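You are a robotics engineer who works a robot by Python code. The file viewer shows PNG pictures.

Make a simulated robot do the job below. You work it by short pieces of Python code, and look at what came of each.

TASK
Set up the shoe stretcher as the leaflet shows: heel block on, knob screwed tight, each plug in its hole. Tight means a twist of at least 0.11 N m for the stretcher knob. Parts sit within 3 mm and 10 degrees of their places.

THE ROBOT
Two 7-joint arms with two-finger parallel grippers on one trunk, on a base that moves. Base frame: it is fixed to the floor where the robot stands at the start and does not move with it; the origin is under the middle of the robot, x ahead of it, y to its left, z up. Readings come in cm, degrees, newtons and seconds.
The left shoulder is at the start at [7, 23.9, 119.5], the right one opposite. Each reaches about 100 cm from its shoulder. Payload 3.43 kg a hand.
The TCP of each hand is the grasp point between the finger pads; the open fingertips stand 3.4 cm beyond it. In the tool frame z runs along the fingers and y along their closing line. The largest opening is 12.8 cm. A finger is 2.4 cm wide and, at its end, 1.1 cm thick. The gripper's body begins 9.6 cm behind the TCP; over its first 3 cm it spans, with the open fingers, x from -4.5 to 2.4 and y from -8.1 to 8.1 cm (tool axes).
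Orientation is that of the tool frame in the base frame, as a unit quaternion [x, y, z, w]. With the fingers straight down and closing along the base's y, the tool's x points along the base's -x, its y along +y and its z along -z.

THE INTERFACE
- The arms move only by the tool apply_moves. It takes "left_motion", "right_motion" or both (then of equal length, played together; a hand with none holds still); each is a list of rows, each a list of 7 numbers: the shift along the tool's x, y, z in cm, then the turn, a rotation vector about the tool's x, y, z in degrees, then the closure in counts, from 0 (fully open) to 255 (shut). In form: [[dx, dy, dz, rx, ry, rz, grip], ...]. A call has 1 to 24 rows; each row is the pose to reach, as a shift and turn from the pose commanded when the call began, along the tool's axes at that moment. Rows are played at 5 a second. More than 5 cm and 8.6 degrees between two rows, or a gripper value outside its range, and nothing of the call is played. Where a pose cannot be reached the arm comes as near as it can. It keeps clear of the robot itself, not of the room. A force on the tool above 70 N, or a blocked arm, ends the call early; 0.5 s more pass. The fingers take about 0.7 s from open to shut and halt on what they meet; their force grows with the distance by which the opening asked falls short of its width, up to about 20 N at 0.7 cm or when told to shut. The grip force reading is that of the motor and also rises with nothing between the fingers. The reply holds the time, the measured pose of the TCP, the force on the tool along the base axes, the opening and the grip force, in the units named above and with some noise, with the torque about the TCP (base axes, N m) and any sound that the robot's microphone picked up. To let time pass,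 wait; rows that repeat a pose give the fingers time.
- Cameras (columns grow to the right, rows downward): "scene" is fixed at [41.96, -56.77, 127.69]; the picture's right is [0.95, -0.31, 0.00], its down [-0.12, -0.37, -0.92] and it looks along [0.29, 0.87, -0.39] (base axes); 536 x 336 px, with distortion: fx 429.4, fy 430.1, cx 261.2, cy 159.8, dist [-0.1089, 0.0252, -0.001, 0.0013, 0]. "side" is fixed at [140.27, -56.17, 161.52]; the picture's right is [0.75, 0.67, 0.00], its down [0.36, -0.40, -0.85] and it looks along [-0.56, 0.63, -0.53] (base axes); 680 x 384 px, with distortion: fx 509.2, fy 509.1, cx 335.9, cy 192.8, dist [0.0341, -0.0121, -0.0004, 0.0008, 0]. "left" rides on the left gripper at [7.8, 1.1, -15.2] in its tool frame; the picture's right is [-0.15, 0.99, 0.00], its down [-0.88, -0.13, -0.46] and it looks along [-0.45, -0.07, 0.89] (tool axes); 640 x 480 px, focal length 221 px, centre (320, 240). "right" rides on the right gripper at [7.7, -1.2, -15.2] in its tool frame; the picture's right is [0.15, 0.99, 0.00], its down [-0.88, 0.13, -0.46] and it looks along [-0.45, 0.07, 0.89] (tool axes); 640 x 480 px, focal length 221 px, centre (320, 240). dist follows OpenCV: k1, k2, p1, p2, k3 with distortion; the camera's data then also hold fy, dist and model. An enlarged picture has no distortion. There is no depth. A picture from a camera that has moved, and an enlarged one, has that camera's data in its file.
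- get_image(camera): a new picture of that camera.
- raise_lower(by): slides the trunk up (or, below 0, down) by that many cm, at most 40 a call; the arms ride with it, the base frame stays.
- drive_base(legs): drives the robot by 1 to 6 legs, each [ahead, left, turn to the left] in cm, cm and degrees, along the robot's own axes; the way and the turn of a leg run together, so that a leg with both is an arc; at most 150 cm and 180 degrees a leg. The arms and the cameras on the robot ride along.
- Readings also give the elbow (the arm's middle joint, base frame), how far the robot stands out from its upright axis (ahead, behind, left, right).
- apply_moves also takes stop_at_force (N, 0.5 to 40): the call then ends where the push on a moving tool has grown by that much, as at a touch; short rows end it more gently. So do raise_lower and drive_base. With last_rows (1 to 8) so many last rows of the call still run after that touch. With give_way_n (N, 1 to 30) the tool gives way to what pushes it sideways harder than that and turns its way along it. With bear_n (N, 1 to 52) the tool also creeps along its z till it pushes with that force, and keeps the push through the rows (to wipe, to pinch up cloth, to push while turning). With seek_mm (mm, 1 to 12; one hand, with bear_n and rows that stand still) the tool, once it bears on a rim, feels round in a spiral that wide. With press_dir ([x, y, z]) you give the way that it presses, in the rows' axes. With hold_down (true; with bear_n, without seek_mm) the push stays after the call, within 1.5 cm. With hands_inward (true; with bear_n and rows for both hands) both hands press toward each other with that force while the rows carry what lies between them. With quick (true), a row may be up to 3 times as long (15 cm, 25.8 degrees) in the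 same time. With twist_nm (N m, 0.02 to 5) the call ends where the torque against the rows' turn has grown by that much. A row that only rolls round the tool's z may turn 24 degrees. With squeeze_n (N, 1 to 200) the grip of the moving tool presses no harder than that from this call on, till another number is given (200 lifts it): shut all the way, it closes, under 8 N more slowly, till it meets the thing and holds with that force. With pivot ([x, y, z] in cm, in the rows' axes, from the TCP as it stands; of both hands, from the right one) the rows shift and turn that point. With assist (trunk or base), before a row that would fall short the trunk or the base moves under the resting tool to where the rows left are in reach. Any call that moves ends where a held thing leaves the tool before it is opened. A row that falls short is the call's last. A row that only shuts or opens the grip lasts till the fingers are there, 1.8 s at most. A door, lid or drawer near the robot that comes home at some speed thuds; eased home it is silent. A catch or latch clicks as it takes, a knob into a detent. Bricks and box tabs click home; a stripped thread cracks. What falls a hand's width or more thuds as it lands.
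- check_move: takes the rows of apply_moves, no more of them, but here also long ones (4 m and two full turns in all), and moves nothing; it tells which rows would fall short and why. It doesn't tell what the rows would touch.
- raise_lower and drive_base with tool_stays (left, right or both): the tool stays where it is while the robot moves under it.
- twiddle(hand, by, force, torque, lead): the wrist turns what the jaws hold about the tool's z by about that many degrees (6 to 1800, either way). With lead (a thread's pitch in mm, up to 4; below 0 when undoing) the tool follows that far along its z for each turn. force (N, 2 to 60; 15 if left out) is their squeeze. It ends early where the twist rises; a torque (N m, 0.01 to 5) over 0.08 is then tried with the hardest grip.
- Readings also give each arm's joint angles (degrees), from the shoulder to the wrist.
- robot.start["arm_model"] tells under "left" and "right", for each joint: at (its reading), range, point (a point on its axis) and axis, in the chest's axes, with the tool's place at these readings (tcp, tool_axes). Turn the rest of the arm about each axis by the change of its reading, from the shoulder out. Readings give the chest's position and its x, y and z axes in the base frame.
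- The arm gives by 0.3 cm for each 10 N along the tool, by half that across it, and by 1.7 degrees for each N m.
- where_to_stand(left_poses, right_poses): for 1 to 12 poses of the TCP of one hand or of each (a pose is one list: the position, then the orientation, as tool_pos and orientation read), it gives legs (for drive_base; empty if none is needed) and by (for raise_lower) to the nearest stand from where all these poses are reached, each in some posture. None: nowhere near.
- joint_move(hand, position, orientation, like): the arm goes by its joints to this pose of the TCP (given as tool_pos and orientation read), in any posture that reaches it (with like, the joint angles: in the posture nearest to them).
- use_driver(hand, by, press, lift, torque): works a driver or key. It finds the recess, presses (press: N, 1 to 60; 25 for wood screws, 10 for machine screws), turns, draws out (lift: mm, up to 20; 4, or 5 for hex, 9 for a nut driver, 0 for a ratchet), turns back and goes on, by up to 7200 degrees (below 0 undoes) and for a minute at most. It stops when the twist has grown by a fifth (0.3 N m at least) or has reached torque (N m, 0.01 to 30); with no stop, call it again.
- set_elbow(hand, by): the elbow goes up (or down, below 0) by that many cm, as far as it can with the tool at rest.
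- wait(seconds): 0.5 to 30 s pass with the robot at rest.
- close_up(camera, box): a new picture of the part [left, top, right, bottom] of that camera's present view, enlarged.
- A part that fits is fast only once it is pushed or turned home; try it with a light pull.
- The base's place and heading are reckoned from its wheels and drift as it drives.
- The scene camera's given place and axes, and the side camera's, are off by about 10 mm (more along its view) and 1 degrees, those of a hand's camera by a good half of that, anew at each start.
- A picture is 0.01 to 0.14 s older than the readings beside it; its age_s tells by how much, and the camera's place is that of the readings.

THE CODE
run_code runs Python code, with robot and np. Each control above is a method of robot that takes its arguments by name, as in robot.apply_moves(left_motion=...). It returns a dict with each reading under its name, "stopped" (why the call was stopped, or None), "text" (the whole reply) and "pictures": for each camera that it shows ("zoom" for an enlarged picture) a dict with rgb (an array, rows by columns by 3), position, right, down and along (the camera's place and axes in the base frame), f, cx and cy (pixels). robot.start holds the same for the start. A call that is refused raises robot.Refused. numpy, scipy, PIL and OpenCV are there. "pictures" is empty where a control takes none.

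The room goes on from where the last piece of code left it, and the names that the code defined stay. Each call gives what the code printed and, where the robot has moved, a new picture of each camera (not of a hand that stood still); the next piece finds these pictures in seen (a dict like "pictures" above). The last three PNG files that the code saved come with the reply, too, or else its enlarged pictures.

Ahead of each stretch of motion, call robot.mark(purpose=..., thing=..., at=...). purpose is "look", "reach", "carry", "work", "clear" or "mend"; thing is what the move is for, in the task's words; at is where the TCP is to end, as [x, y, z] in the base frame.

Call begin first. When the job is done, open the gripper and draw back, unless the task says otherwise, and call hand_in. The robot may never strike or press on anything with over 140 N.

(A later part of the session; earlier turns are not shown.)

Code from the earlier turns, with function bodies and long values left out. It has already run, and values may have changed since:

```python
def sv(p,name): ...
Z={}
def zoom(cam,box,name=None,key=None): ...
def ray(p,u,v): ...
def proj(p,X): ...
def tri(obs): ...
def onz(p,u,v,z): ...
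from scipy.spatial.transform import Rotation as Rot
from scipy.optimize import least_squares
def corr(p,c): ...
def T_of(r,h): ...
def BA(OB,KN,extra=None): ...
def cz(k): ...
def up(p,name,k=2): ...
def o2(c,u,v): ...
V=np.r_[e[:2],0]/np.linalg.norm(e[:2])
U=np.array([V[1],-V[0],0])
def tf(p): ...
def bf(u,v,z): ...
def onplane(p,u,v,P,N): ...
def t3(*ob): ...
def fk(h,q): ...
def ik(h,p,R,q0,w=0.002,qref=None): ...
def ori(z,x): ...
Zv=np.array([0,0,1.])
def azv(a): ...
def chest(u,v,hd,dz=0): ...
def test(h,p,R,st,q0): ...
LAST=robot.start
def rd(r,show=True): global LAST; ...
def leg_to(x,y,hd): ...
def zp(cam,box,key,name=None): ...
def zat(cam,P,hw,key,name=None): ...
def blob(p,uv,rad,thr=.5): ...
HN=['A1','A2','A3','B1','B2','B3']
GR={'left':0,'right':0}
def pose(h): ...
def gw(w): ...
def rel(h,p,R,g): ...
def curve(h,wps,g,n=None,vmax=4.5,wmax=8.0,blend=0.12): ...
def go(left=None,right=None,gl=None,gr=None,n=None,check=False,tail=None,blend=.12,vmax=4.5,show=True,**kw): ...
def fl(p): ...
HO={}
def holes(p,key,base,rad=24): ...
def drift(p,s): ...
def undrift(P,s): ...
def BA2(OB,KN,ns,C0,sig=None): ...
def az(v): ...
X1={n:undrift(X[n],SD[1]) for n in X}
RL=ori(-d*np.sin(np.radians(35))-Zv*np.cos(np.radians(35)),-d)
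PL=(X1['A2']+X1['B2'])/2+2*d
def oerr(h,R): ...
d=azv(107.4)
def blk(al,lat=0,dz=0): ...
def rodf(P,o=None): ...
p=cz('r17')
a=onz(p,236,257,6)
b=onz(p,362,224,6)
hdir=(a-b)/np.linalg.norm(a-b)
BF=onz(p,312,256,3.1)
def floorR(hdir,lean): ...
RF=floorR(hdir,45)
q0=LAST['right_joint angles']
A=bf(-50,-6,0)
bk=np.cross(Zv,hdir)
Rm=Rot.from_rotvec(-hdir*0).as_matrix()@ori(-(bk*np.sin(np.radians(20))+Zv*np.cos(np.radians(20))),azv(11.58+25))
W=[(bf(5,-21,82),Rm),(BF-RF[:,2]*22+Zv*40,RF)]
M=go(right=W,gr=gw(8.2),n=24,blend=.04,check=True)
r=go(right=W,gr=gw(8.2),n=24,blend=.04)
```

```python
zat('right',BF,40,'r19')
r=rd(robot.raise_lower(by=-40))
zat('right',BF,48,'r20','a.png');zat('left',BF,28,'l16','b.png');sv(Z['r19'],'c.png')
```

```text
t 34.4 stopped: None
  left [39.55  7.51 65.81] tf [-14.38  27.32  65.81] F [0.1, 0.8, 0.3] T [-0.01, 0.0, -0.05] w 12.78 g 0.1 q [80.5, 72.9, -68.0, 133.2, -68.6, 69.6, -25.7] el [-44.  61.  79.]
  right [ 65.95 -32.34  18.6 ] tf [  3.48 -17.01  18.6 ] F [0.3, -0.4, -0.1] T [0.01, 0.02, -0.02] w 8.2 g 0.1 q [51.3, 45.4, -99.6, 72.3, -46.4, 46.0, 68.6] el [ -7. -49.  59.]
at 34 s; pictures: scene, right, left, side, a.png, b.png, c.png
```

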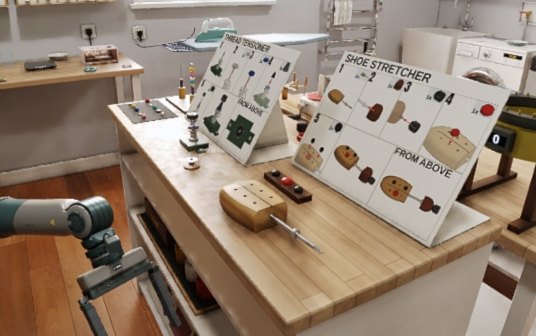

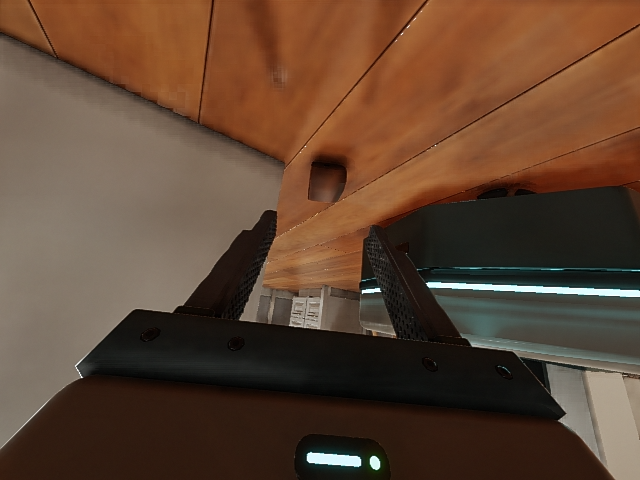

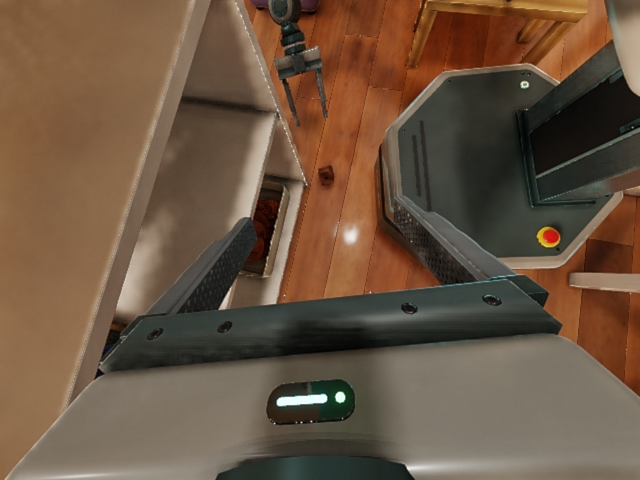

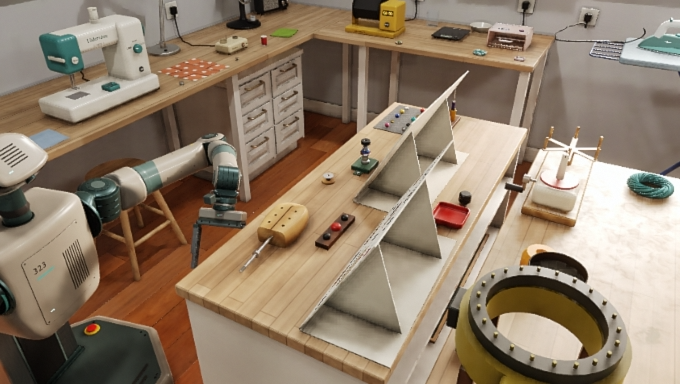

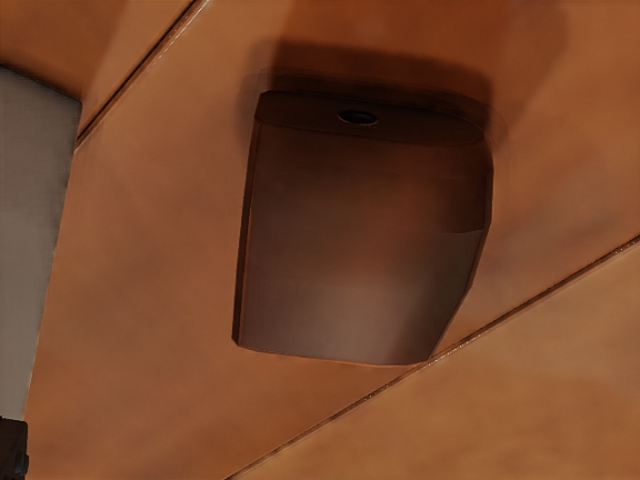

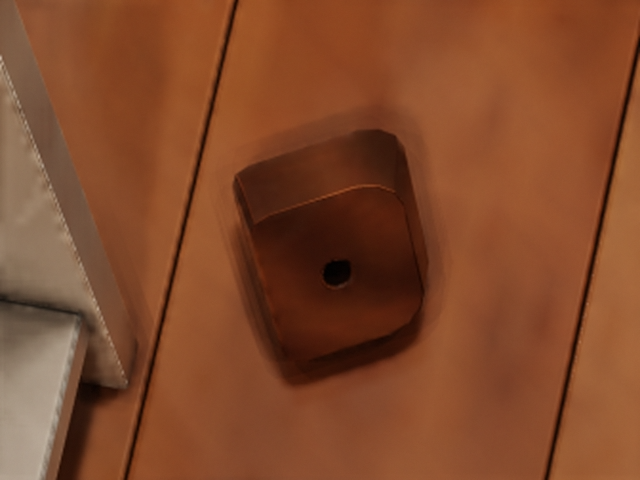

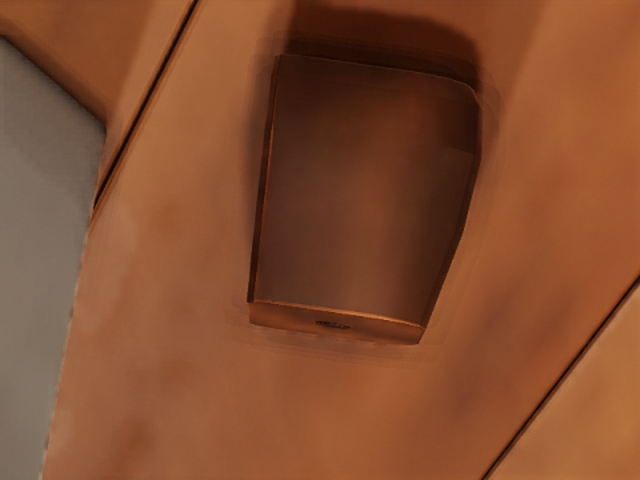

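```python
fh,e=tri([(cz('r19'),332,325),(cz('l16'),338,273),(cz('l15'),332,269),(cz('r18'),346,170)]);print('front hole',fh,tf(fh),e)
c1,e=tri([(cz('r20'),240,346),(cz('r19'),253,301),(cz('l16'),255,222)]);print('corner bot',c1,tf(c1),e)
c2,e=tri([(cz('r20'),427,360),(cz('r19'),423,326)]);print('corner top',c2,tf(c2),e)
c3,e=tri([(cz('r20'),257,120),(cz('r19'),279,56)]);print('back corner bot',c3,tf(c3),e)
c4,e=tri([(cz('r20'),484,230),(cz('r19'),474,152)]);print('top3',c4,tf(c4),e)
o,dd=ray(cz('r20'),358,117);tt=np.linspace(20,50,3000);Q=o+tt[:,None]*dd;dist=np.linalg.norm(Q-fh,axis=1);print(dist.min(),Q[dist.argmin()]);i=np.argmin(np.abs(dist[:dist.argmin()+1]-5.0));bh=Q[i];print('back hole',bh,tf(bh))
a=(fh-bh)/np.linalg.norm(fh-bh);print('axis pitch',np.degrees(np.arcsin(a[2])),'az',az(a)-11.58,'h az',az(c2-c1)-11.58)
cc,e=tri([(cz('r20'),80,102),(cz('r19'),105,128)]);print('cab corner',tf(cc),e,tf(onz(cz('r20'),80,102,0)))
```

```text
front hole [ 55.121 -19.223   4.479] [-4.495 -1.991  4.479] [0.24, 0.12, 0.36, 0.34]
corner bot [ 57.73  -19.039   6.302] [-1.902 -2.334  6.302] [0.06, 0.07, 0.1]
corner top [ 53.926 -21.82    5.808] [-6.187 -4.295  5.808] [0.07, 0.07]
back corner bot [ 59.75  -21.317   2.03 ] [-0.38  -4.971  2.03 ] [0.06, 0.06]
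top3 [ 55.287 -24.51    3.87 ] [-5.394 -7.203  3.87 ] [0.0, 0.0]
5.075361317036021 [ 57.017 -21.622   0.428]
back hole [ 57.017 -21.622   0.428] [-3.119 -4.721  0.428]
axis pitch 52.95109430315947 az 116.75385735901692 h az -155.40925791899656
cab corner [ 2.282  0.037 -0.106] [0.05, 0.05] [ 2.37  -0.091  0.   ]
at 34 s; pictures: none, as the robot has not moved
```

```python
# block frame: x = axis toward front, y = h x a, z = up; origin front hole; upper side is -y
MP={'fh':(0,0,0),'bh':(-5,0,0),'c1':(0,-2.66,-2.28),'c2':(0,-2.55,2.05),'c3':(-5,-1.28,-2.28)}
obs=[('fh','r19',332,325,1),('bh','r20',358,117,1),('c1','r20',240,346,1),('c1','r19',253,301,1),('c2','r20',427,360,.5),('c2','r19',423,326,.5),('c3','r20',257,120,1),('c3','r19',279,56,1),('fh','l16',338,273,.15),('c1','l16',255,222,.15)]
def fitblk(obs,p0,R0,MP):
    def f(x):
        R=Rot.from_rotvec(x[3:]).as_matrix()@R0
        return np.concatenate([(proj(cz(k),x[:3]+R@np.array(MP[n],float))-[u,v])*w for n,k,u,v,w in obs])
    s=least_squares(f,np.r_[p0,0,0,0]);return s.x[:3],Rot.from_rotvec(s.x[3:]).as_matrix()@R0,s.fun.round(1)
a0=-bk*.7+Zv*.7
fh,Rb,e=fitblk(obs,fh,ori(hdir,a0),MP);print(tf(fh),e)
print('axis pitch',np.degrees(np.arcsin(Rb[2,0])),'h',az(Rb[:,2])-11.58,np.degrees(np.arcsin(Rb[2,2])))
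for n,m in {'low back':(-5,1.28,0),'low 4.5':(-4.45,1.9,0),'low3.6':(-3.6,2.56,0),'grip centre':(-2.9,0,.35)}.items(): print(n,tf(fh+Rb@m))
for u,v in[(490,160),(484,230),(470,290),(428,360),(484,135)]:
    q=onplane(cz('r20'),u,v,fh+Rb@[0,-1.9,0],Rb[:,1]);print(Rb.T@(q-fh))
```

```text
[-4.736 -1.974  3.992] [ 0.2  0.9 -0.1 -1.4  2.1  0.1  1.6 -0.3 -4.1  0.5 -5.9 -3.   2.7  2.3
 -2.1 -0.6  1.3  0.6  1.1  0.6]
axis pitch 36.58242473954586 h -150.88345596274527 -1.7603342190749873
low back [-3.047 -4.754 -0.015]
low 4.5 [-3.437 -4.043 -0.185]
low3.6 [-3.96  -3.103 -0.208]
grip centre [-3.863 -4.153  2.253]
[-4.859 -1.9    3.069]
[-3.203 -1.9    3.193]
[-1.685 -1.9    3.092]
[ 0.251 -1.9    2.333]
[-5.411 -1.9    2.843]
at 34 s; pictures: none, as the robot has not moved
```

```python
hdir=Rb[:,2].copy();hdir[2]=0;hdir/=np.linalg.norm(hdir)
RF=floorR(hdir,52);GC=fh+Rb@[-2.75,0,.38]+.12*Zv;PF=GC-RF[:,2]*2.5
robot.mark(purpose='mend',thing='heel block',at=fl(PF))
print(robot.check_move(right_motion=[rel('right',PF,RF,gw(7.5))])['text'])
r=go(right=[(PF-RF[:,2]*5.5,RF)],gr=gw(7.5),n=8)
print(pose('right')[0]-(PF-RF[:,2]*5.5),oerr('right',RF))
p=zp('right',[250,160,400,272],'r21','a.png')
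for n in('bh','c1','c3'):print(n,proj(p,fh+Rb@np.array(MP[n],float)))
zat('left',BF,36,'l17','b.png')
```

```text
every row is in reach
t 36.7 stopped: None
  left [39.54  7.52 65.76] tf [-14.39  27.34  65.76] F [0.2, -0.3, -0.5] T [0.01, 0.0, -0.02] w 12.78 g 0.1 q [80.5, 72.8, -68.0, 133.2, -68.7, 69.5, -25.7] el [-44.  61.  79.]
  right [ 60.27 -26.02   7.42] tf [-0.81 -9.68  7.42] F [0.1, 0.8, 0.0] T [0.03, 0.02, 0.01] w 7.54 g 0.0 q [38.3, 26.6, -91.6, 43.4, -38.9, 54.8, 50.3] el [-10. -37.  49.]
[ 0.089 -0.096  0.034] [ 0.04 -0.07 -0.16]
bh [309.232 144.863]
c1 [194.88  359.599]
c3 [210.241 162.394]
at 37 s; pictures: scene, right, side, a.png, b.png
```

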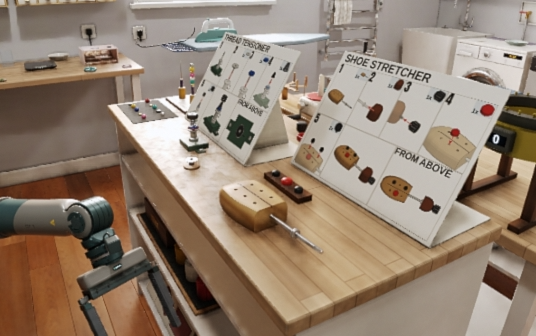

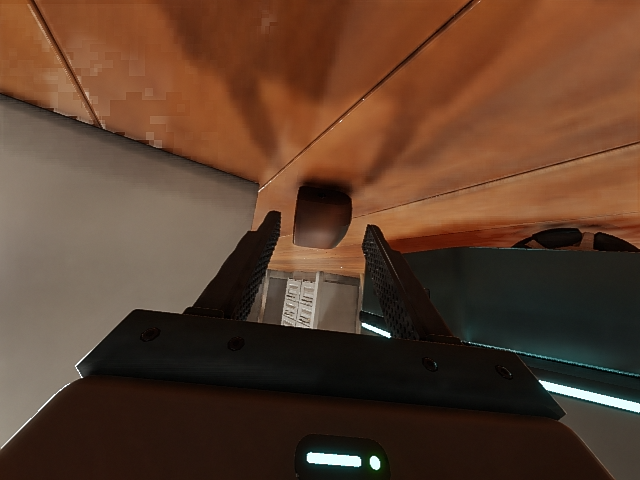

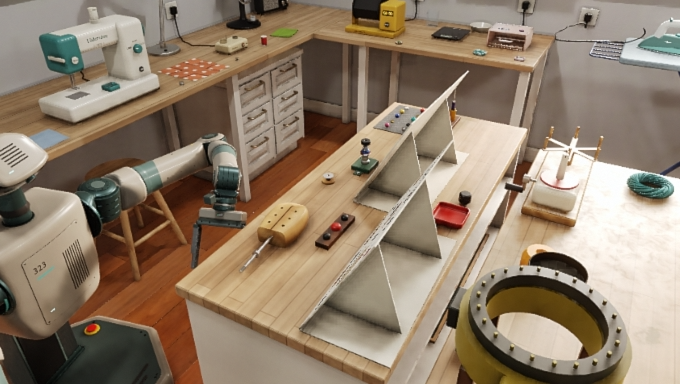

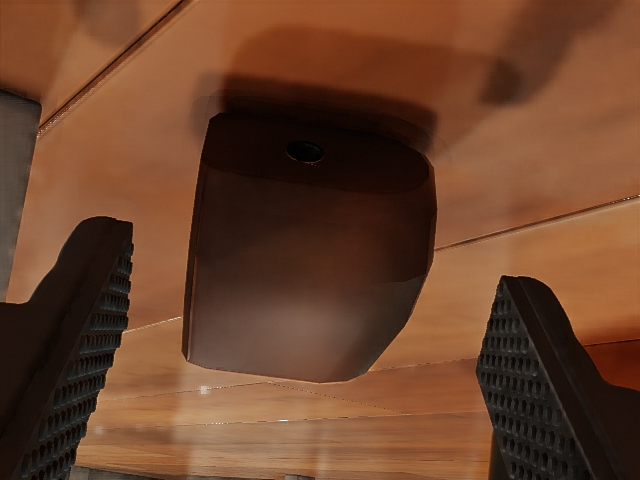

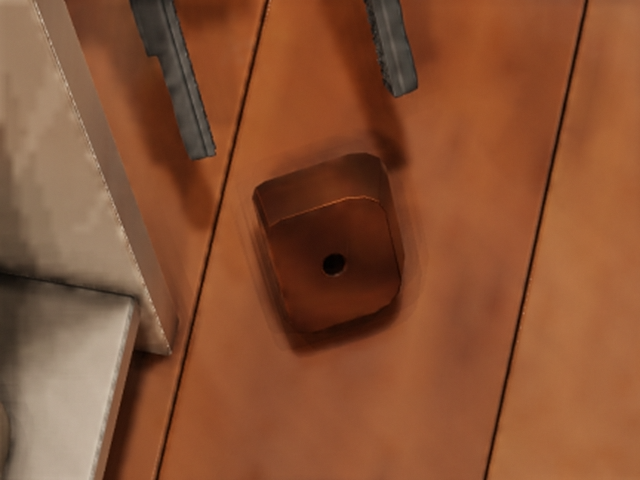

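```python
PF2=PF-RF[:,1]*.13-RF[:,0]*.1
r=go(right=[(PF2,RF)],n=5,tail={'right':[255]},squeeze_n=14)
print(pose('right')[0]-PF2,oerr('right',RF))
p=zp('right',[250,180,400,292],'r22','a.png');zat('left',BF,36,'l18','b.png')
```

```text
t 39.1 stopped: None
  left [39.53  7.48 65.95] tf [-14.41  27.3   65.95] F [0.1, 0.1, -0.1] T [0.01, 0.0, -0.02] w 12.78 g 0.0 q [80.5, 72.8, -68.0, 133.2, -68.7, 69.5, -25.7] el [-44.  61.  79.]
  right [ 57.41 -22.32   4.17] tf [-2.87 -5.48  4.17] F [-0.5, 0.7, 0.0] T [0.0, 0.01, 0.01] w 5.72 g 14.0 q [35.8, 18.5, -90.6, 33.0, -38.5, 55.7, 47.4] el [-11. -32.  46.]
[-0.004  0.186  0.091] [-0.09  0.15 -0.09]
at 39 s; pictures: scene, right, side, a.png, b.png
```

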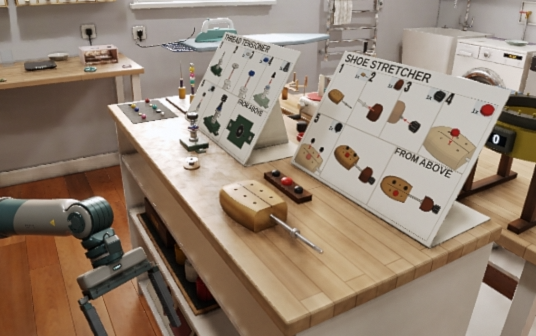

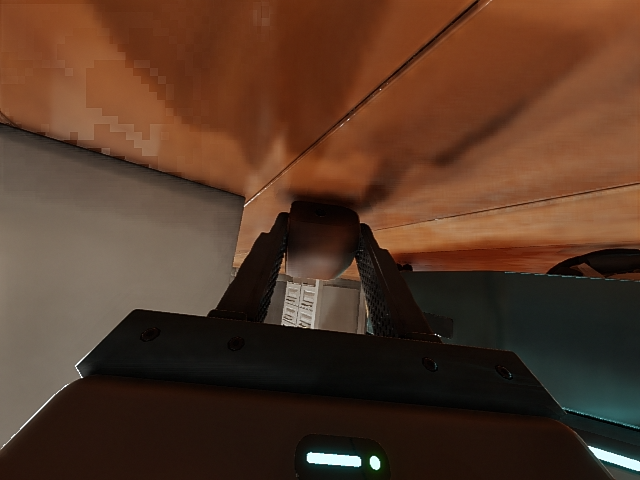

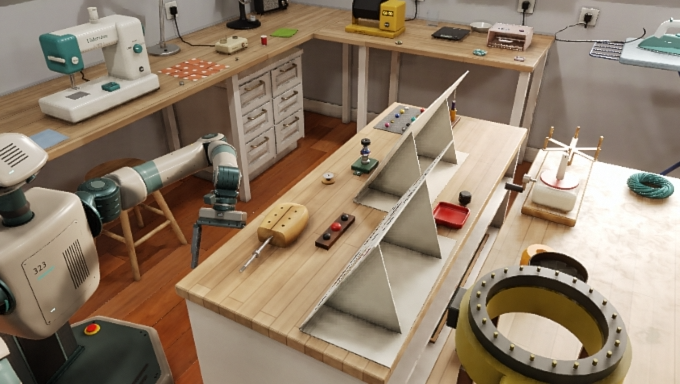

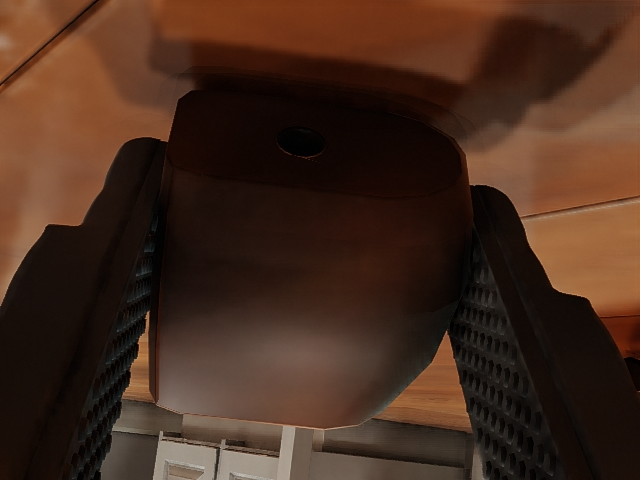

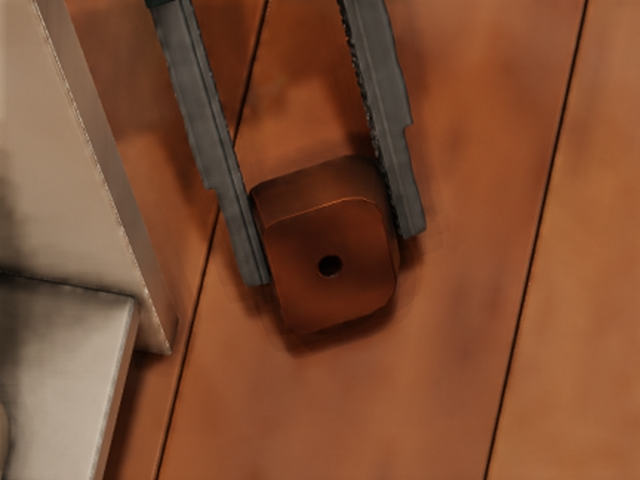

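```python
pg,Rg=pose('right')
fh2,Rb2,e=fitblk([('bh','r22',301,142,1),('c1','r22',161,404,1),('c3','r22',172,163,1),('fh','l18',330,266,.1)],fh,Rb,MP);print(e,fh2-fh,Rot.from_matrix(Rb2@Rb.T).as_rotvec(degrees=True))
print('in tool',Rg.T@(fh-pg),Rg.T@Rb,Rg.T@(fh2-pg),Rg.T@Rb2,sep='\n')
robot.mark(purpose='mend',thing='heel block',at=fl(bf(19,10,89)))
r=go(right=[(pg+Zv*3-Rg[:,2]*2,Rg),(bf(3,-15,30),Rg)],n=9)
r=rd(robot.raise_lower(by=40));print(r['chest position'])
p=zp('right',[250,180,400,292],'r23','a.png')
```

```text
[ 0.2 -0.2 -0.1  0.1 -0.1  0.1  1.4  1.1] [-0.199  0.468  0.328] [1.528 4.793 5.35 ]
in tool
[-2.304 -0.075  3.241]
[[-0.964  0.266  0.028]
 [ 0.021 -0.026  0.999]
 [ 0.266  0.964  0.02 ]]
[-2.86  -0.227  3.422]
[[-0.98   0.194  0.051]
 [ 0.065  0.068  0.996]
 [ 0.189  0.979 -0.08 ]]
t 42.0 stopped: None
  left [39.56  7.43 65.97] tf [-14.39  27.24  65.97] F [0.6, 0.2, -0.1] T [0.0, -0.01, -0.02] w 12.78 g 0.0 q [80.2, 72.9, -68.2, 133.3, -69.0, 69.3, -25.8] el [-44.  61.  79.]
  right [ 65.2  -30.78  30.  ] tf [  3.06 -15.34  30.  ] F [0.9, -0.2, -0.2] T [-0.04, -0.04, 0.01] w 5.72 g 13.2 q [58.0, 52.0, -97.9, 85.6, -44.4, 50.7, 74.4] el [ -6. -53.  64.]
t 47.5 stopped: None
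  left [ 39.52   7.4  105.8 ] tf [-14.44  27.22 105.8 ] F [0.0, -0.3, 0.0] T [-0.02, -0.01, 0.04] w 12.78 g 0.1 q [80.2, 73.0, -67.9, 133.4, -68.8, 69.4, -25.7] el [-44.  61. 118.]
  right [ 65.09 -30.67  70.01] tf [  2.97 -15.21  70.01] F [-0.3, 0.2, -0.4] T [-0.02, -0.02, -0.01] w 5.72 g 13.5 q [58.1, 52.1, -98.0, 85.7, -44.4, 50.7, 74.5] el [ -6. -52. 104.]
[11.46, -32.19, 119.75]
at 48 s; pictures: scene, right, left, side, a.png
```

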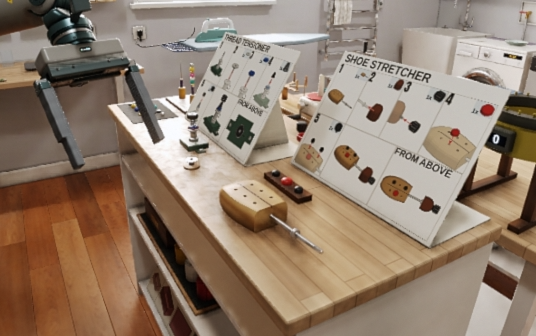

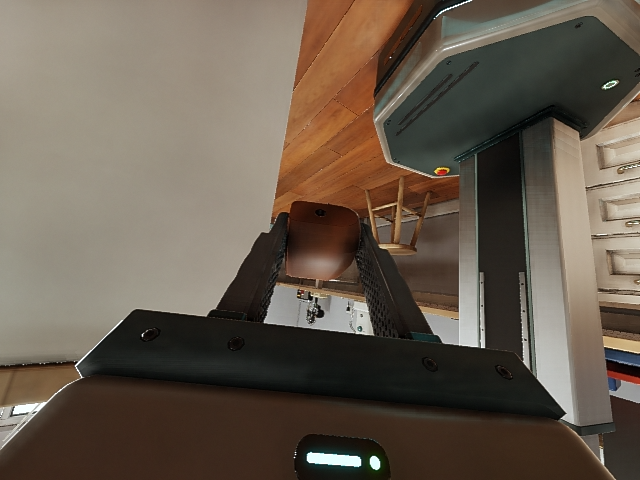

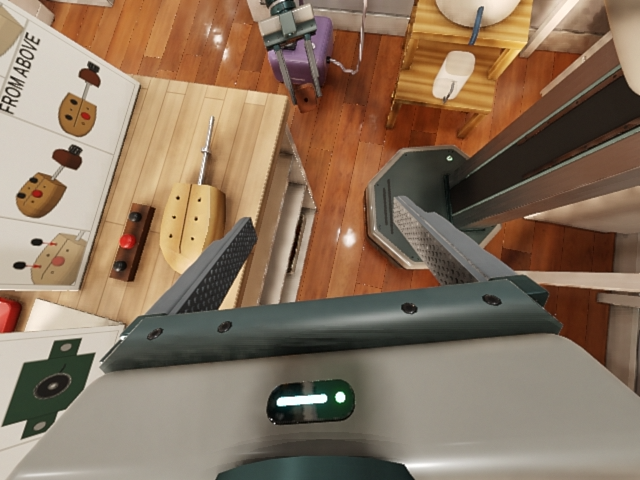

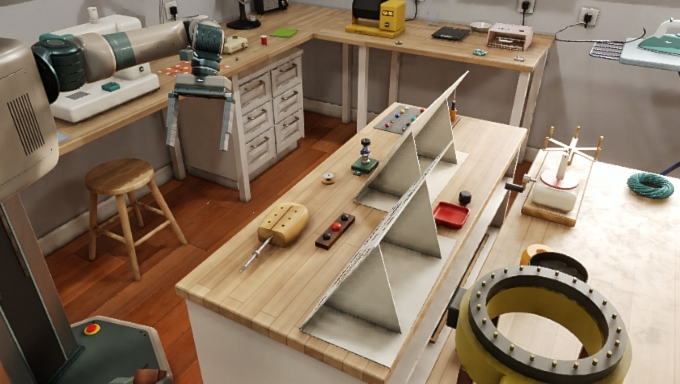

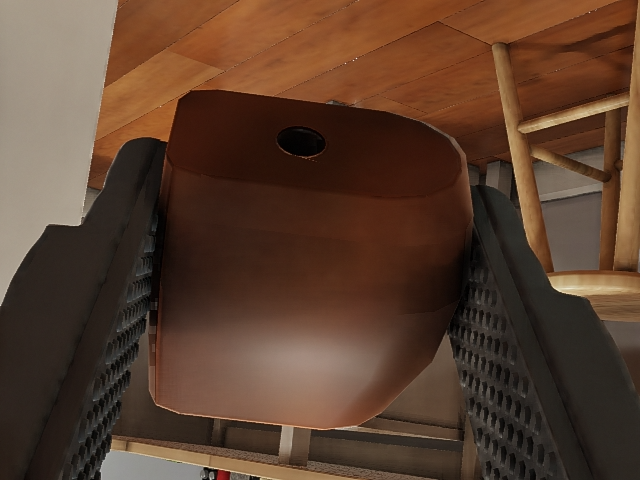

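```python
def tv(a): return azv(11.58+a)
th=np.radians(15.4);a_t=np.array([-np.cos(th),0,np.sin(th)]);Rb_t=ori([0,1,0],a_t);fh_t=np.array([-2.35,-.4,3.2])
hP=tv(-25);RbP=ori(hP,-Zv);RP=RbP@Rb_t.T
print('tool z',RP[:,2]@U,RP[:,2]@V,RP[2,2],'x',RP[:,0])
FP=bf(18.8,10.5,84.85);PP=FP-RP@fh_t;print(tf(PP))
pc,Rc=pose('right');rv=Rot.from_matrix(Rc.T@RP).as_rotvec(degrees=True);print(rv,np.linalg.norm(rv))
def nowstand():
    return np.array(LAST['chest position']),np.array(LAST['chest axes']).T if False else None
def test2(h,p,R,q0):
    x,y,hd=LAST['robot x, y, heading'];Rc=Rot.from_euler('z',hd,degrees=True).as_matrix();c=np.array(LAST['chest position'])
    q,e=ik(h,Rc.T@(p-c),Rc.T@R,q0);P=fk(h,q)[2]
    print(h,q.round(0),round(e,2),'elbow',tf(Rc@P[3]+c).round(0),'wrist',tf(Rc@P[5]+c).round(0));return q
Rmid=Rc@Rot.from_rotvec(rv/2,degrees=True).as_matrix();print(Rmid[:,2]@U,Rmid[:,2]@V,Rmid[2,2])
q=test2('right',bf(6,-16,88),Rmid,LAST['right_joint angles']);q=test2('right',PP,RP,q)
lean=np.radians(22);RG=ori(-(Zv*np.cos(lean)+hP*np.sin(lean)),hP)
q=test2('right',FP+Zv*4,RG,q)
RI2=ori(d*np.cos(lean)-Zv*np.sin(lean),Zv);print(np.degrees(Rot.from_matrix(RG.T@RI2).magnitude()))
q=test2('right',bf(12,3,88),RI2,q)
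test2('left',PL,RL,LAST['left_joint angles'])
```

```text
tool z 0.40739610223323275 0.8737896568113528 -0.2655561174868088 x [0.062 0.258 0.964]
[18.123  8.1   87.965]
[  28.124   65.108 -139.609] 156.59051698884412
0.17234993639940696 0.6527492182880176 -0.7377085857216947
right [  66.   69.  -87.  124. -102.   37.   70.] 0.0 elbow [-12. -61. 113.] wrist [  2. -31. 105.]
right [  52.   38.  -75.   99. -155.   14.   35.] 0.0 elbow [ -4. -44.  98.] wrist [  9. -13.  94.]
right [  72.    2.  -58.   43. -104.  103.   76.] 0.0 elbow [  2. -16. 109.] wrist [ 27.   7. 111.]
139.1278238323359
right [ 30.  23. -23.  94. -91.  71. -55.] 0.0 elbow [-12. -37.  87.] wrist [ 14. -19.  97.]
left [ 70.  42. -74.  78. -72.  75. -68.] 0.0 elbow [-24.  52. 109.] wrist [  8.  43. 108.]
at 48 s; pictures: none, as the robot has not moved
```

```python
def sl(R0,R1,s): return R0@Rot.from_rotvec(Rot.from_matrix(R0.T@R1).as_rotvec()*s).as_matrix()
W=[(bf(4,-16,88),sl(Rc,RP,.4)),(bf(10,-8,96.5),sl(Rc,RP,.72)),(PP+Zv*4,RP)]
M=go(right=W,n=23,check=True)
rows=np.array(M['right_motion'])
for w in rows[::2]:
    P=pc+Rc@w[:3];R=Rc@Rot.from_rotvec(w[3:6],degrees=True).as_matrix()
    cs=np.array([tf(P+R@(fh_t+Rb_t@[x,y,z])) for x in(0,-5) for y in(-3,3) for z in(-2.5,3.3)]+[tf(P+R@[x,y,z]) for x in(-2.4,2.4) for y in(-8.1,8.1) for z in(-9.6,-14)]+[tf(P+R@[9.5,-1,-14])])
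    ov=cs[(cs[:,1]>-2)&(cs[:,0]>-2)];print(tf(P).round(1),'max v',cs[:,1].max().round(1),'lowest over table',ov[:,2].min().round(1) if len(ov) else None)
```

```text
every row is in reach
[  3.  -15.2  70.5] max v -8.8 lowest over table None
[  3.2 -15.4  74.3] max v -9.0 lowest over table None
[  3.5 -15.6  78.6] max v -9.2 lowest over table None
[  3.7 -15.8  82.8] max v -9.4 lowest over table None
[  4.4 -15.3  86.7] max v -8.9 lowest over table None
[  5.5 -13.9  89.9] max v -7.6 lowest over table None
[  7.2 -11.7  92.6] max v -5.4 lowest over table None
[ 9.1 -8.9 94.6] max v -2.7 lowest over table None
[11.4 -5.1 95.1] max v 1.1 lowest over table 92.1
[14.  -0.1 94.3] max v 6.1 lowest over table 89.5
[16.7  5.4 92.7] max v 11.5 lowest over table 89.0
[18.1  8.1 92. ] max v 14.3 lowest over table 88.9
at 48 s; pictures: scene, side
```

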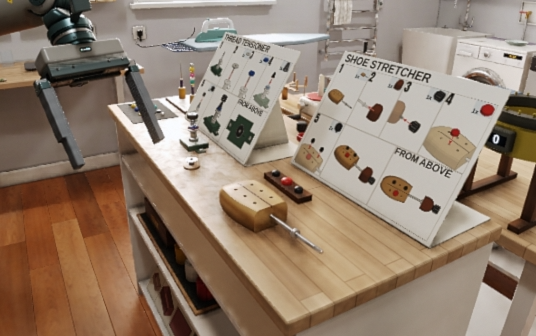

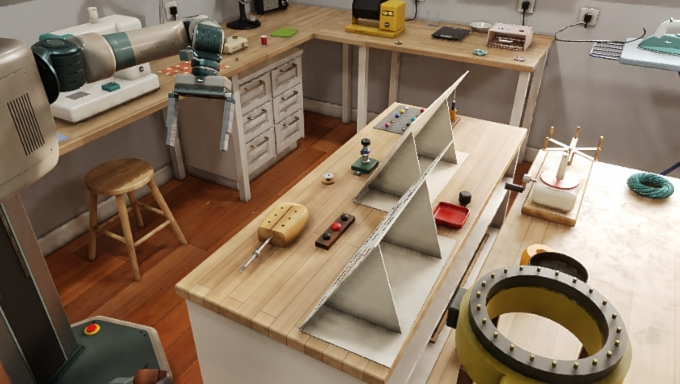

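```python
robot.mark(purpose='mend',thing='heel block',at=fl(PP))
r=go(right=W,n=23)
print(pose('right')[0]-W[-1][0],oerr('right',RP))
zat('side',FP+Zv*5,48,'sd10','a.png');zat('scene',FP+Zv*5,48,'sc6','b.png');zat('left',FP+Zv*5,48,'l19','c.png')
```

```text
t 53.0 stopped: None
  left [ 39.58   7.57 105.83] tf [-14.34  27.38 105.83] F [0.2, 0.6, -0.3] T [-0.03, -0.01, 0.01] w 12.78 g 0.0 q [80.2, 73.1, -68.0, 133.5, -68.9, 69.3, -25.7] el [-44.  61. 119.]
  right [75.49 -4.87 92.06] tf [18.34  7.98 92.06] F [-0.3, 0.0, -0.8] T [-0.01, 0.04, -0.02] w 5.72 g 13.3 q [55.7, 39.8, -75.4, 104.0, -154.9, 17.1, 39.4] el [ -3. -45. 101.]
[ 0.237 -0.072  0.095] [ 0.12 -0.01 -0.26]
at 53 s; pictures: scene, right, side, a.png, b.png, c.png
```

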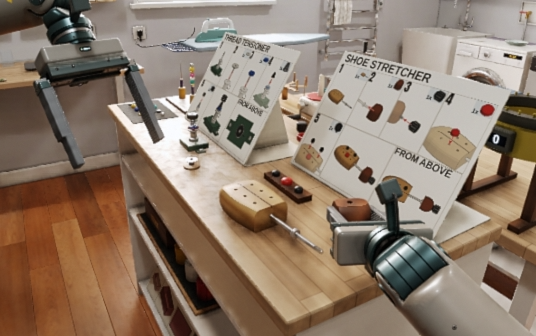

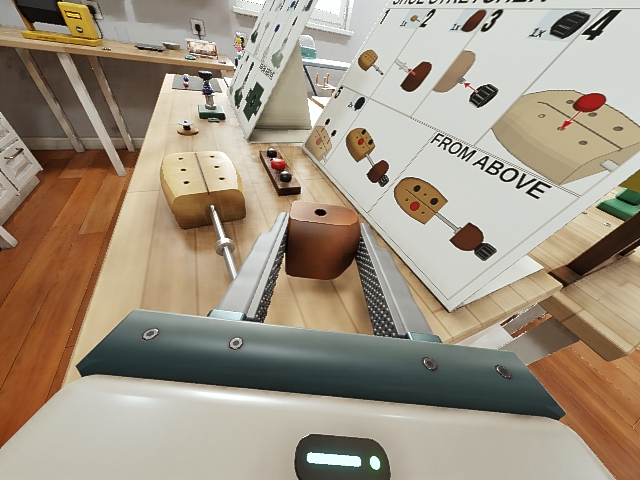

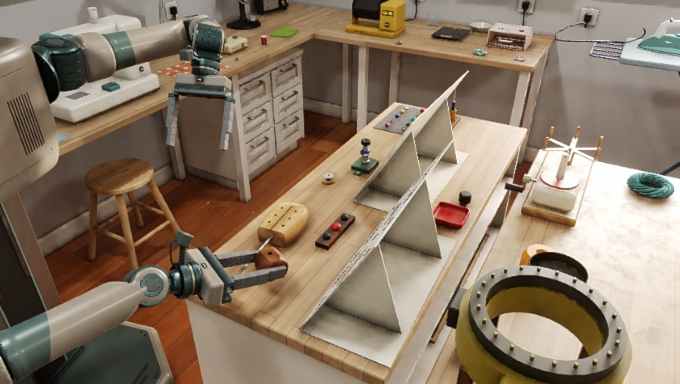

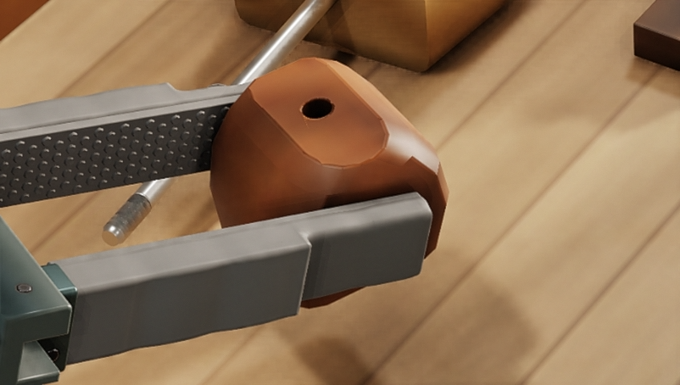

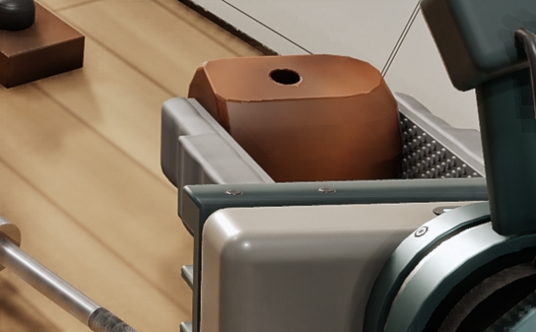

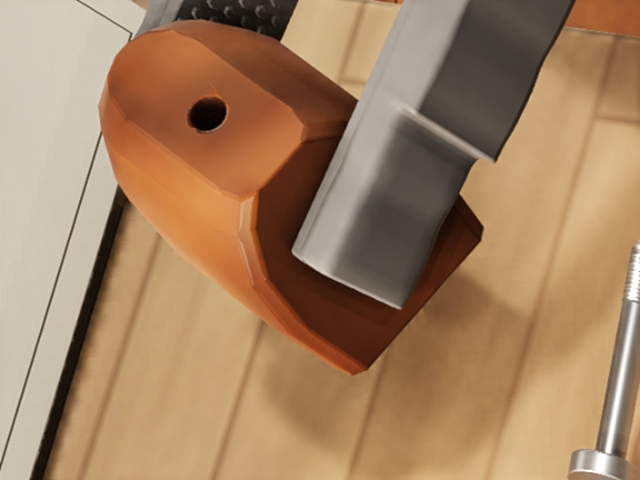

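```python
pc,Rc=pose('right');p=cz('l19')
Pb=pc-Rc[:,1]*2.86
for u,v in[(482,233),(366,372)]: print(tf(onplane(p,u,v,Pb,Rc[:,1])))
print('back hole L+R',tf(tri([(p,208,114),(zp('right',[250,180,400,292],'r24'),301,142)])[0]),'side+scene',tf(tri([(cz('sd10'),317,108),(cz('sc6'),286,76)])[0]),'model',tf(pc+Rc@(fh_t-5*a_t)))
print('rod tip',tf(onz(p,639,247,87.3)),'collar',tf(onz(p,605,470,87.3)))
print('finger outer',[tf(pc+Rc@[-1.2,y,z]).round(1) for y,z in[(-5.0,3.4),(-5.8,0),(-5.8,-5),(-5.8,-9)]])
```

```text
[15.601  8.882 88.699]
[17.664 13.254 88.703]
back hole L+R [18.702 10.03  93.73 ] side+scene [18.49   9.853 93.573] model [19.027 10.375 93.95 ]
rod tip [12.227  7.738 87.3  ] collar [11.345 14.193 87.3  ]
finger outer [array([15.1, 12.8, 90. ]), array([13. , 10.2, 90.9]), array([10.9,  5.8, 92.2]), array([ 9.3,  2.3, 93.3])]
at 53 s; pictures: 124_zoom.png
```

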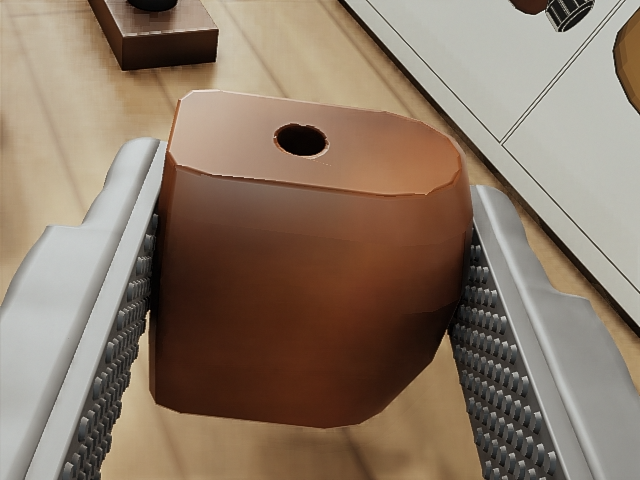

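```python
sh=U*1.9-V*.7
rows=[rel('right',pc+sh*s-Zv*z,Rc,255) for s,z in[(.2,.1),(.42,.3),(.62,.6),(.8,.95),(.93,1.35),(1,1.8),(1,2.3),(1,2.8),(1,3.2),(1,3.5),(1,3.7),(1,3.85),(1,4.0),(1,4.15),(1,4.3)]]
robot.mark(purpose='mend',thing='heel block',at=fl(pc+sh-Zv*3.85))
r=rd(robot.apply_moves(right_motion=rows,stop_at_force=3))
zat('left',FP+sh+Zv*2,48,'l20','a.png')
```

```text
t 56.3 stopped: stopped in row 14 (right hand): the force on the tool changed by as much as was asked; the commanded pose now lies on the row's line, as far along as the tool got
  left [ 39.59   7.57 105.81] tf [-14.33  27.37 105.81] F [0.1, 0.1, 0.4] T [-0.01, 0.0, 0.0] w 12.78 g 0.1 q [80.3, 73.0, -67.9, 133.4, -68.7, 69.5, -25.7] el [-44.  61. 119.]
  right [77.43 -5.32 88.46] tf [20.15  7.15 88.46] F [-0.4, 0.4, 0.4] T [-0.01, 0.06, -0.01] w 5.72 g 13.4 q [51.8, 38.5, -72.5, 97.8, -143.7, 12.6, 24.6] el [ -4. -44.  99.]
at 56 s; pictures: scene, right, side, a.png
```

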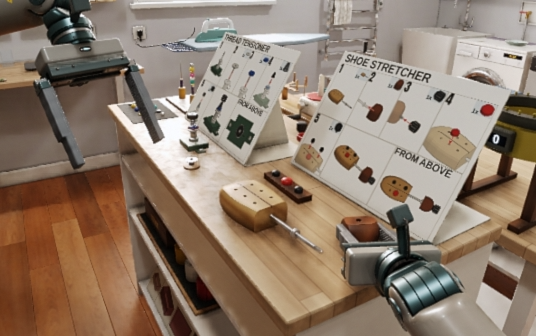

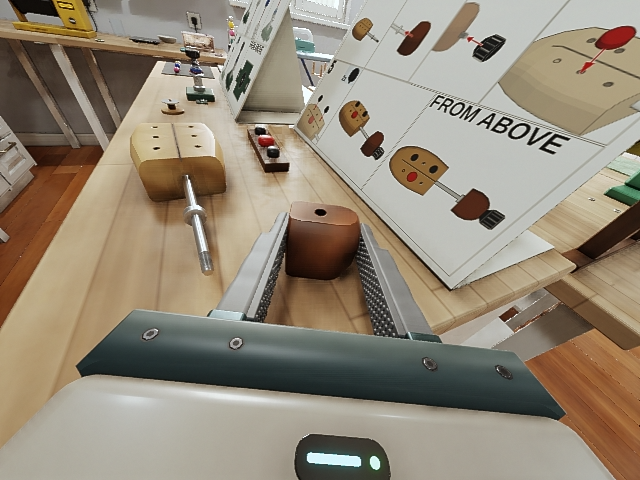

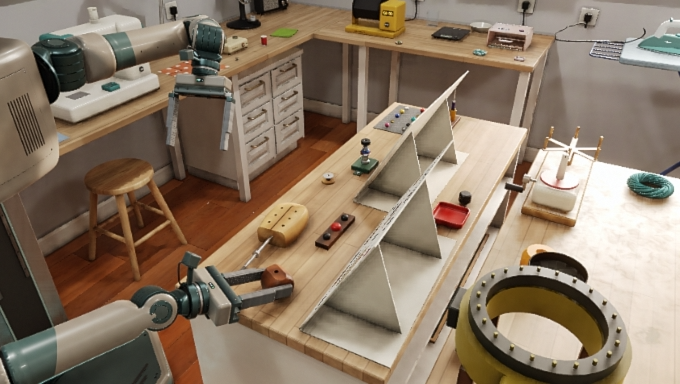

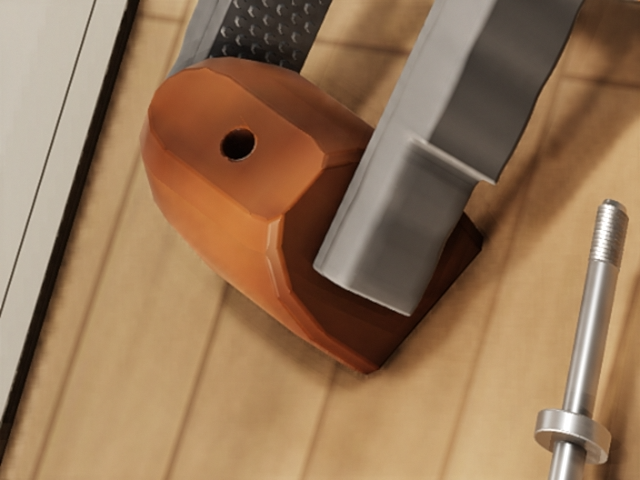

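```python
pc,Rc=pose('right')
BH=tri([(cz('l20'),238,144),(zp('right',[250,180,400,292],'r25'),301,141)])[0];print('back hole',tf(BH))
base={n:X1[n]+[.3,-.6,0] for n in HN}
p=zat('left',np.mean([base[n] for n in HN],0),60,'l21','a.png');holes(p,'l21',base,34)
HB={n:onz(p,*HO['l21'][n],89.46) for n in HO['l21']}
def frame_from(HB):
    ns=list(HB);A=np.array([X1[n][:2] for n in ns]);B=np.array([HB[n][:2] for n in ns]);a=A-A.mean(0);b=B-B.mean(0)
    t=np.arctan2((a[:,0]*b[:,1]-a[:,1]*b[:,0]).sum(),(a*b).sum());R=Rot.from_euler('z',t).as_matrix()
    return (lambda P:R@(np.array(P)-np.r_[A.mean(0),0])+np.r_[B.mean(0),0]),np.degrees(t)
mv,dt=frame_from(HB);print(dt)
d=azv(107.35+dt);nn=azv(17.35+dt)
RL=ori(-d*np.sin(np.radians(35))-Zv*np.cos(np.radians(35)),-d);PL=mv((X1['A2']+X1['B2'])/2)+2*d;PL[2]=88.9
hP=Rc[:,1].copy();hP[2]=0;hP/=np.linalg.norm(hP)
RG=ori(-(Zv*np.cos(lean)+hP*np.sin(lean)),hP)
RC=np.array([BH[0],BH[1],84.87+1.9])+.1*hP;PG=RC-RG[:,2]*2.25;print(tf(PG),tf(PL))
WR=[(pc+Zv*6.5-Rc[:,2]*1.5,sl(Rc,RG,.05)),(bf(19,6,98.5),sl(Rc,RG,.55)),(PG-RG[:,2]*8.5,RG)]
WL=[(PL-RL[:,2]*7,RL)]
GR['right']=gw(7.5)
n=max(curve('right',WR,0),curve('left',WL,0));n=min(n,23)
M={'right_motion':[[0,0,0,0,0,0,gw(7.5)]]+curve('right',WR,gw(8),n,blend=.06),'left_motion':[[0]*7]+curve('left',WL,0,n)}
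print(n,robot.check_move(**M)['text'])
```

```text
back hole [20.502  9.309 90.165]
l21 A1 [399.8 154.1] [-0.19  0.14  0.  ]
l21 A2 [381.7 255.2] [-0.23  0.14  0.  ]
l21 A3 [363.  359.4] [-0.24  0.12  0.  ]
l21 B1 [285.1 143.7] [-0.16  0.18  0.  ]
l21 B2 [265.4 244.2] [-0.18  0.15  0.  ]
l21 B3 [246.3 346.3] [-0.21  0.14  0.  ]
0.3549922668610815
[21.355  8.906 88.856] [ 9.716 28.999 88.9  ]
21 every row is in reach
at 56 s; pictures: scene, side, a.png
```

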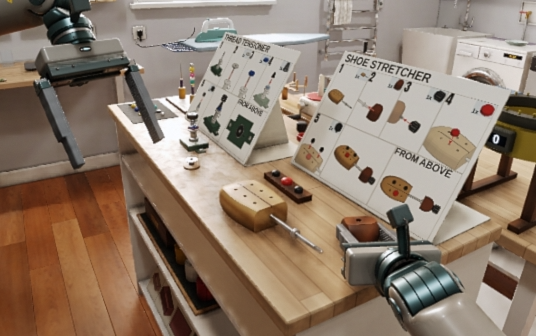

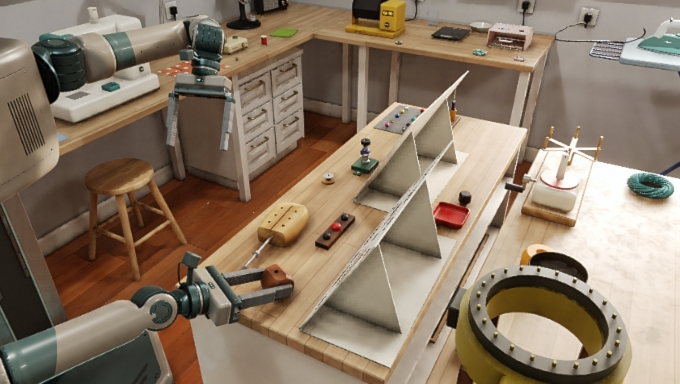

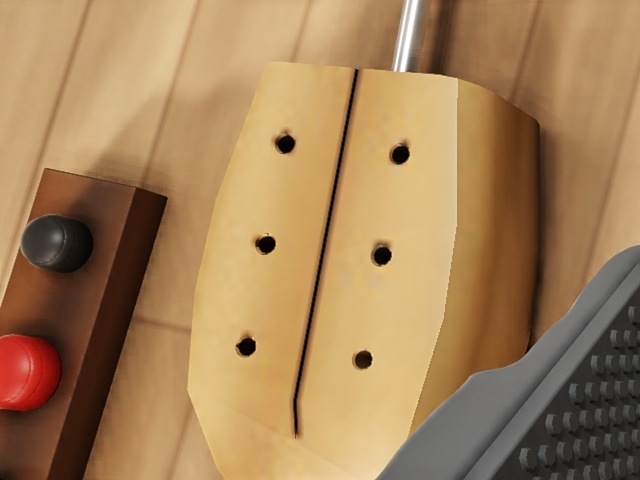

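```python
RC=BH-3.1*Zv+.1*hP;PG=RC-RG[:,2]*2.25
WR=[(pc+Zv*6.5-Rc[:,2]*1.5,sl(Rc,RG,.05)),(bf(19,6,98.5),sl(Rc,RG,.55)),(PG+Zv*6.5+hP*.8,RG)]
n=21
M={'right_motion':[[0,0,0,0,0,0,gw(7.5)]]+curve('right',WR,gw(8),n,blend=.06),'left_motion':[[0]*7]+curve('left',WL,0,n)}
robot.mark(purpose='mend',thing='heel block',at=fl(PG))
r=rd(robot.apply_moves(**M));GR['right']=gw(8)
print(pose('right')[0]-WR[-1][0],oerr('right',RG))
zat('right',BH-2*Zv,55,'r26','a.png');zat('left',BH-2*Zv,50,'l22','b.png')
```

```text
t 61.5 stopped: None
  left [61.63 17.52 94.6 ] tf [ 9.26 32.7  94.6 ] F [0.3, -0.4, -0.4] T [0.01, -0.02, 0.01] w 12.78 g 0.0 q [74.4, 44.7, -71.9, 79.5, -70.2, 80.2, -67.1] el [-26.  54. 112.]
  right [78.89 -3.64 95.62] tf [21.92  8.51 95.62] F [0.2, -0.1, -0.1] T [0.0, -0.04, -0.04] w 8.04 g 0.0 q [80.4, 4.2, -63.0, 39.6, -95.3, 104.7, 74.8] el [  4. -17. 114.]
[-0.145 -0.09  -0.031] [ 0.25 -0.09 -0.04]
at 61 s; pictures: scene, right, left, side, a.png, b.png
```

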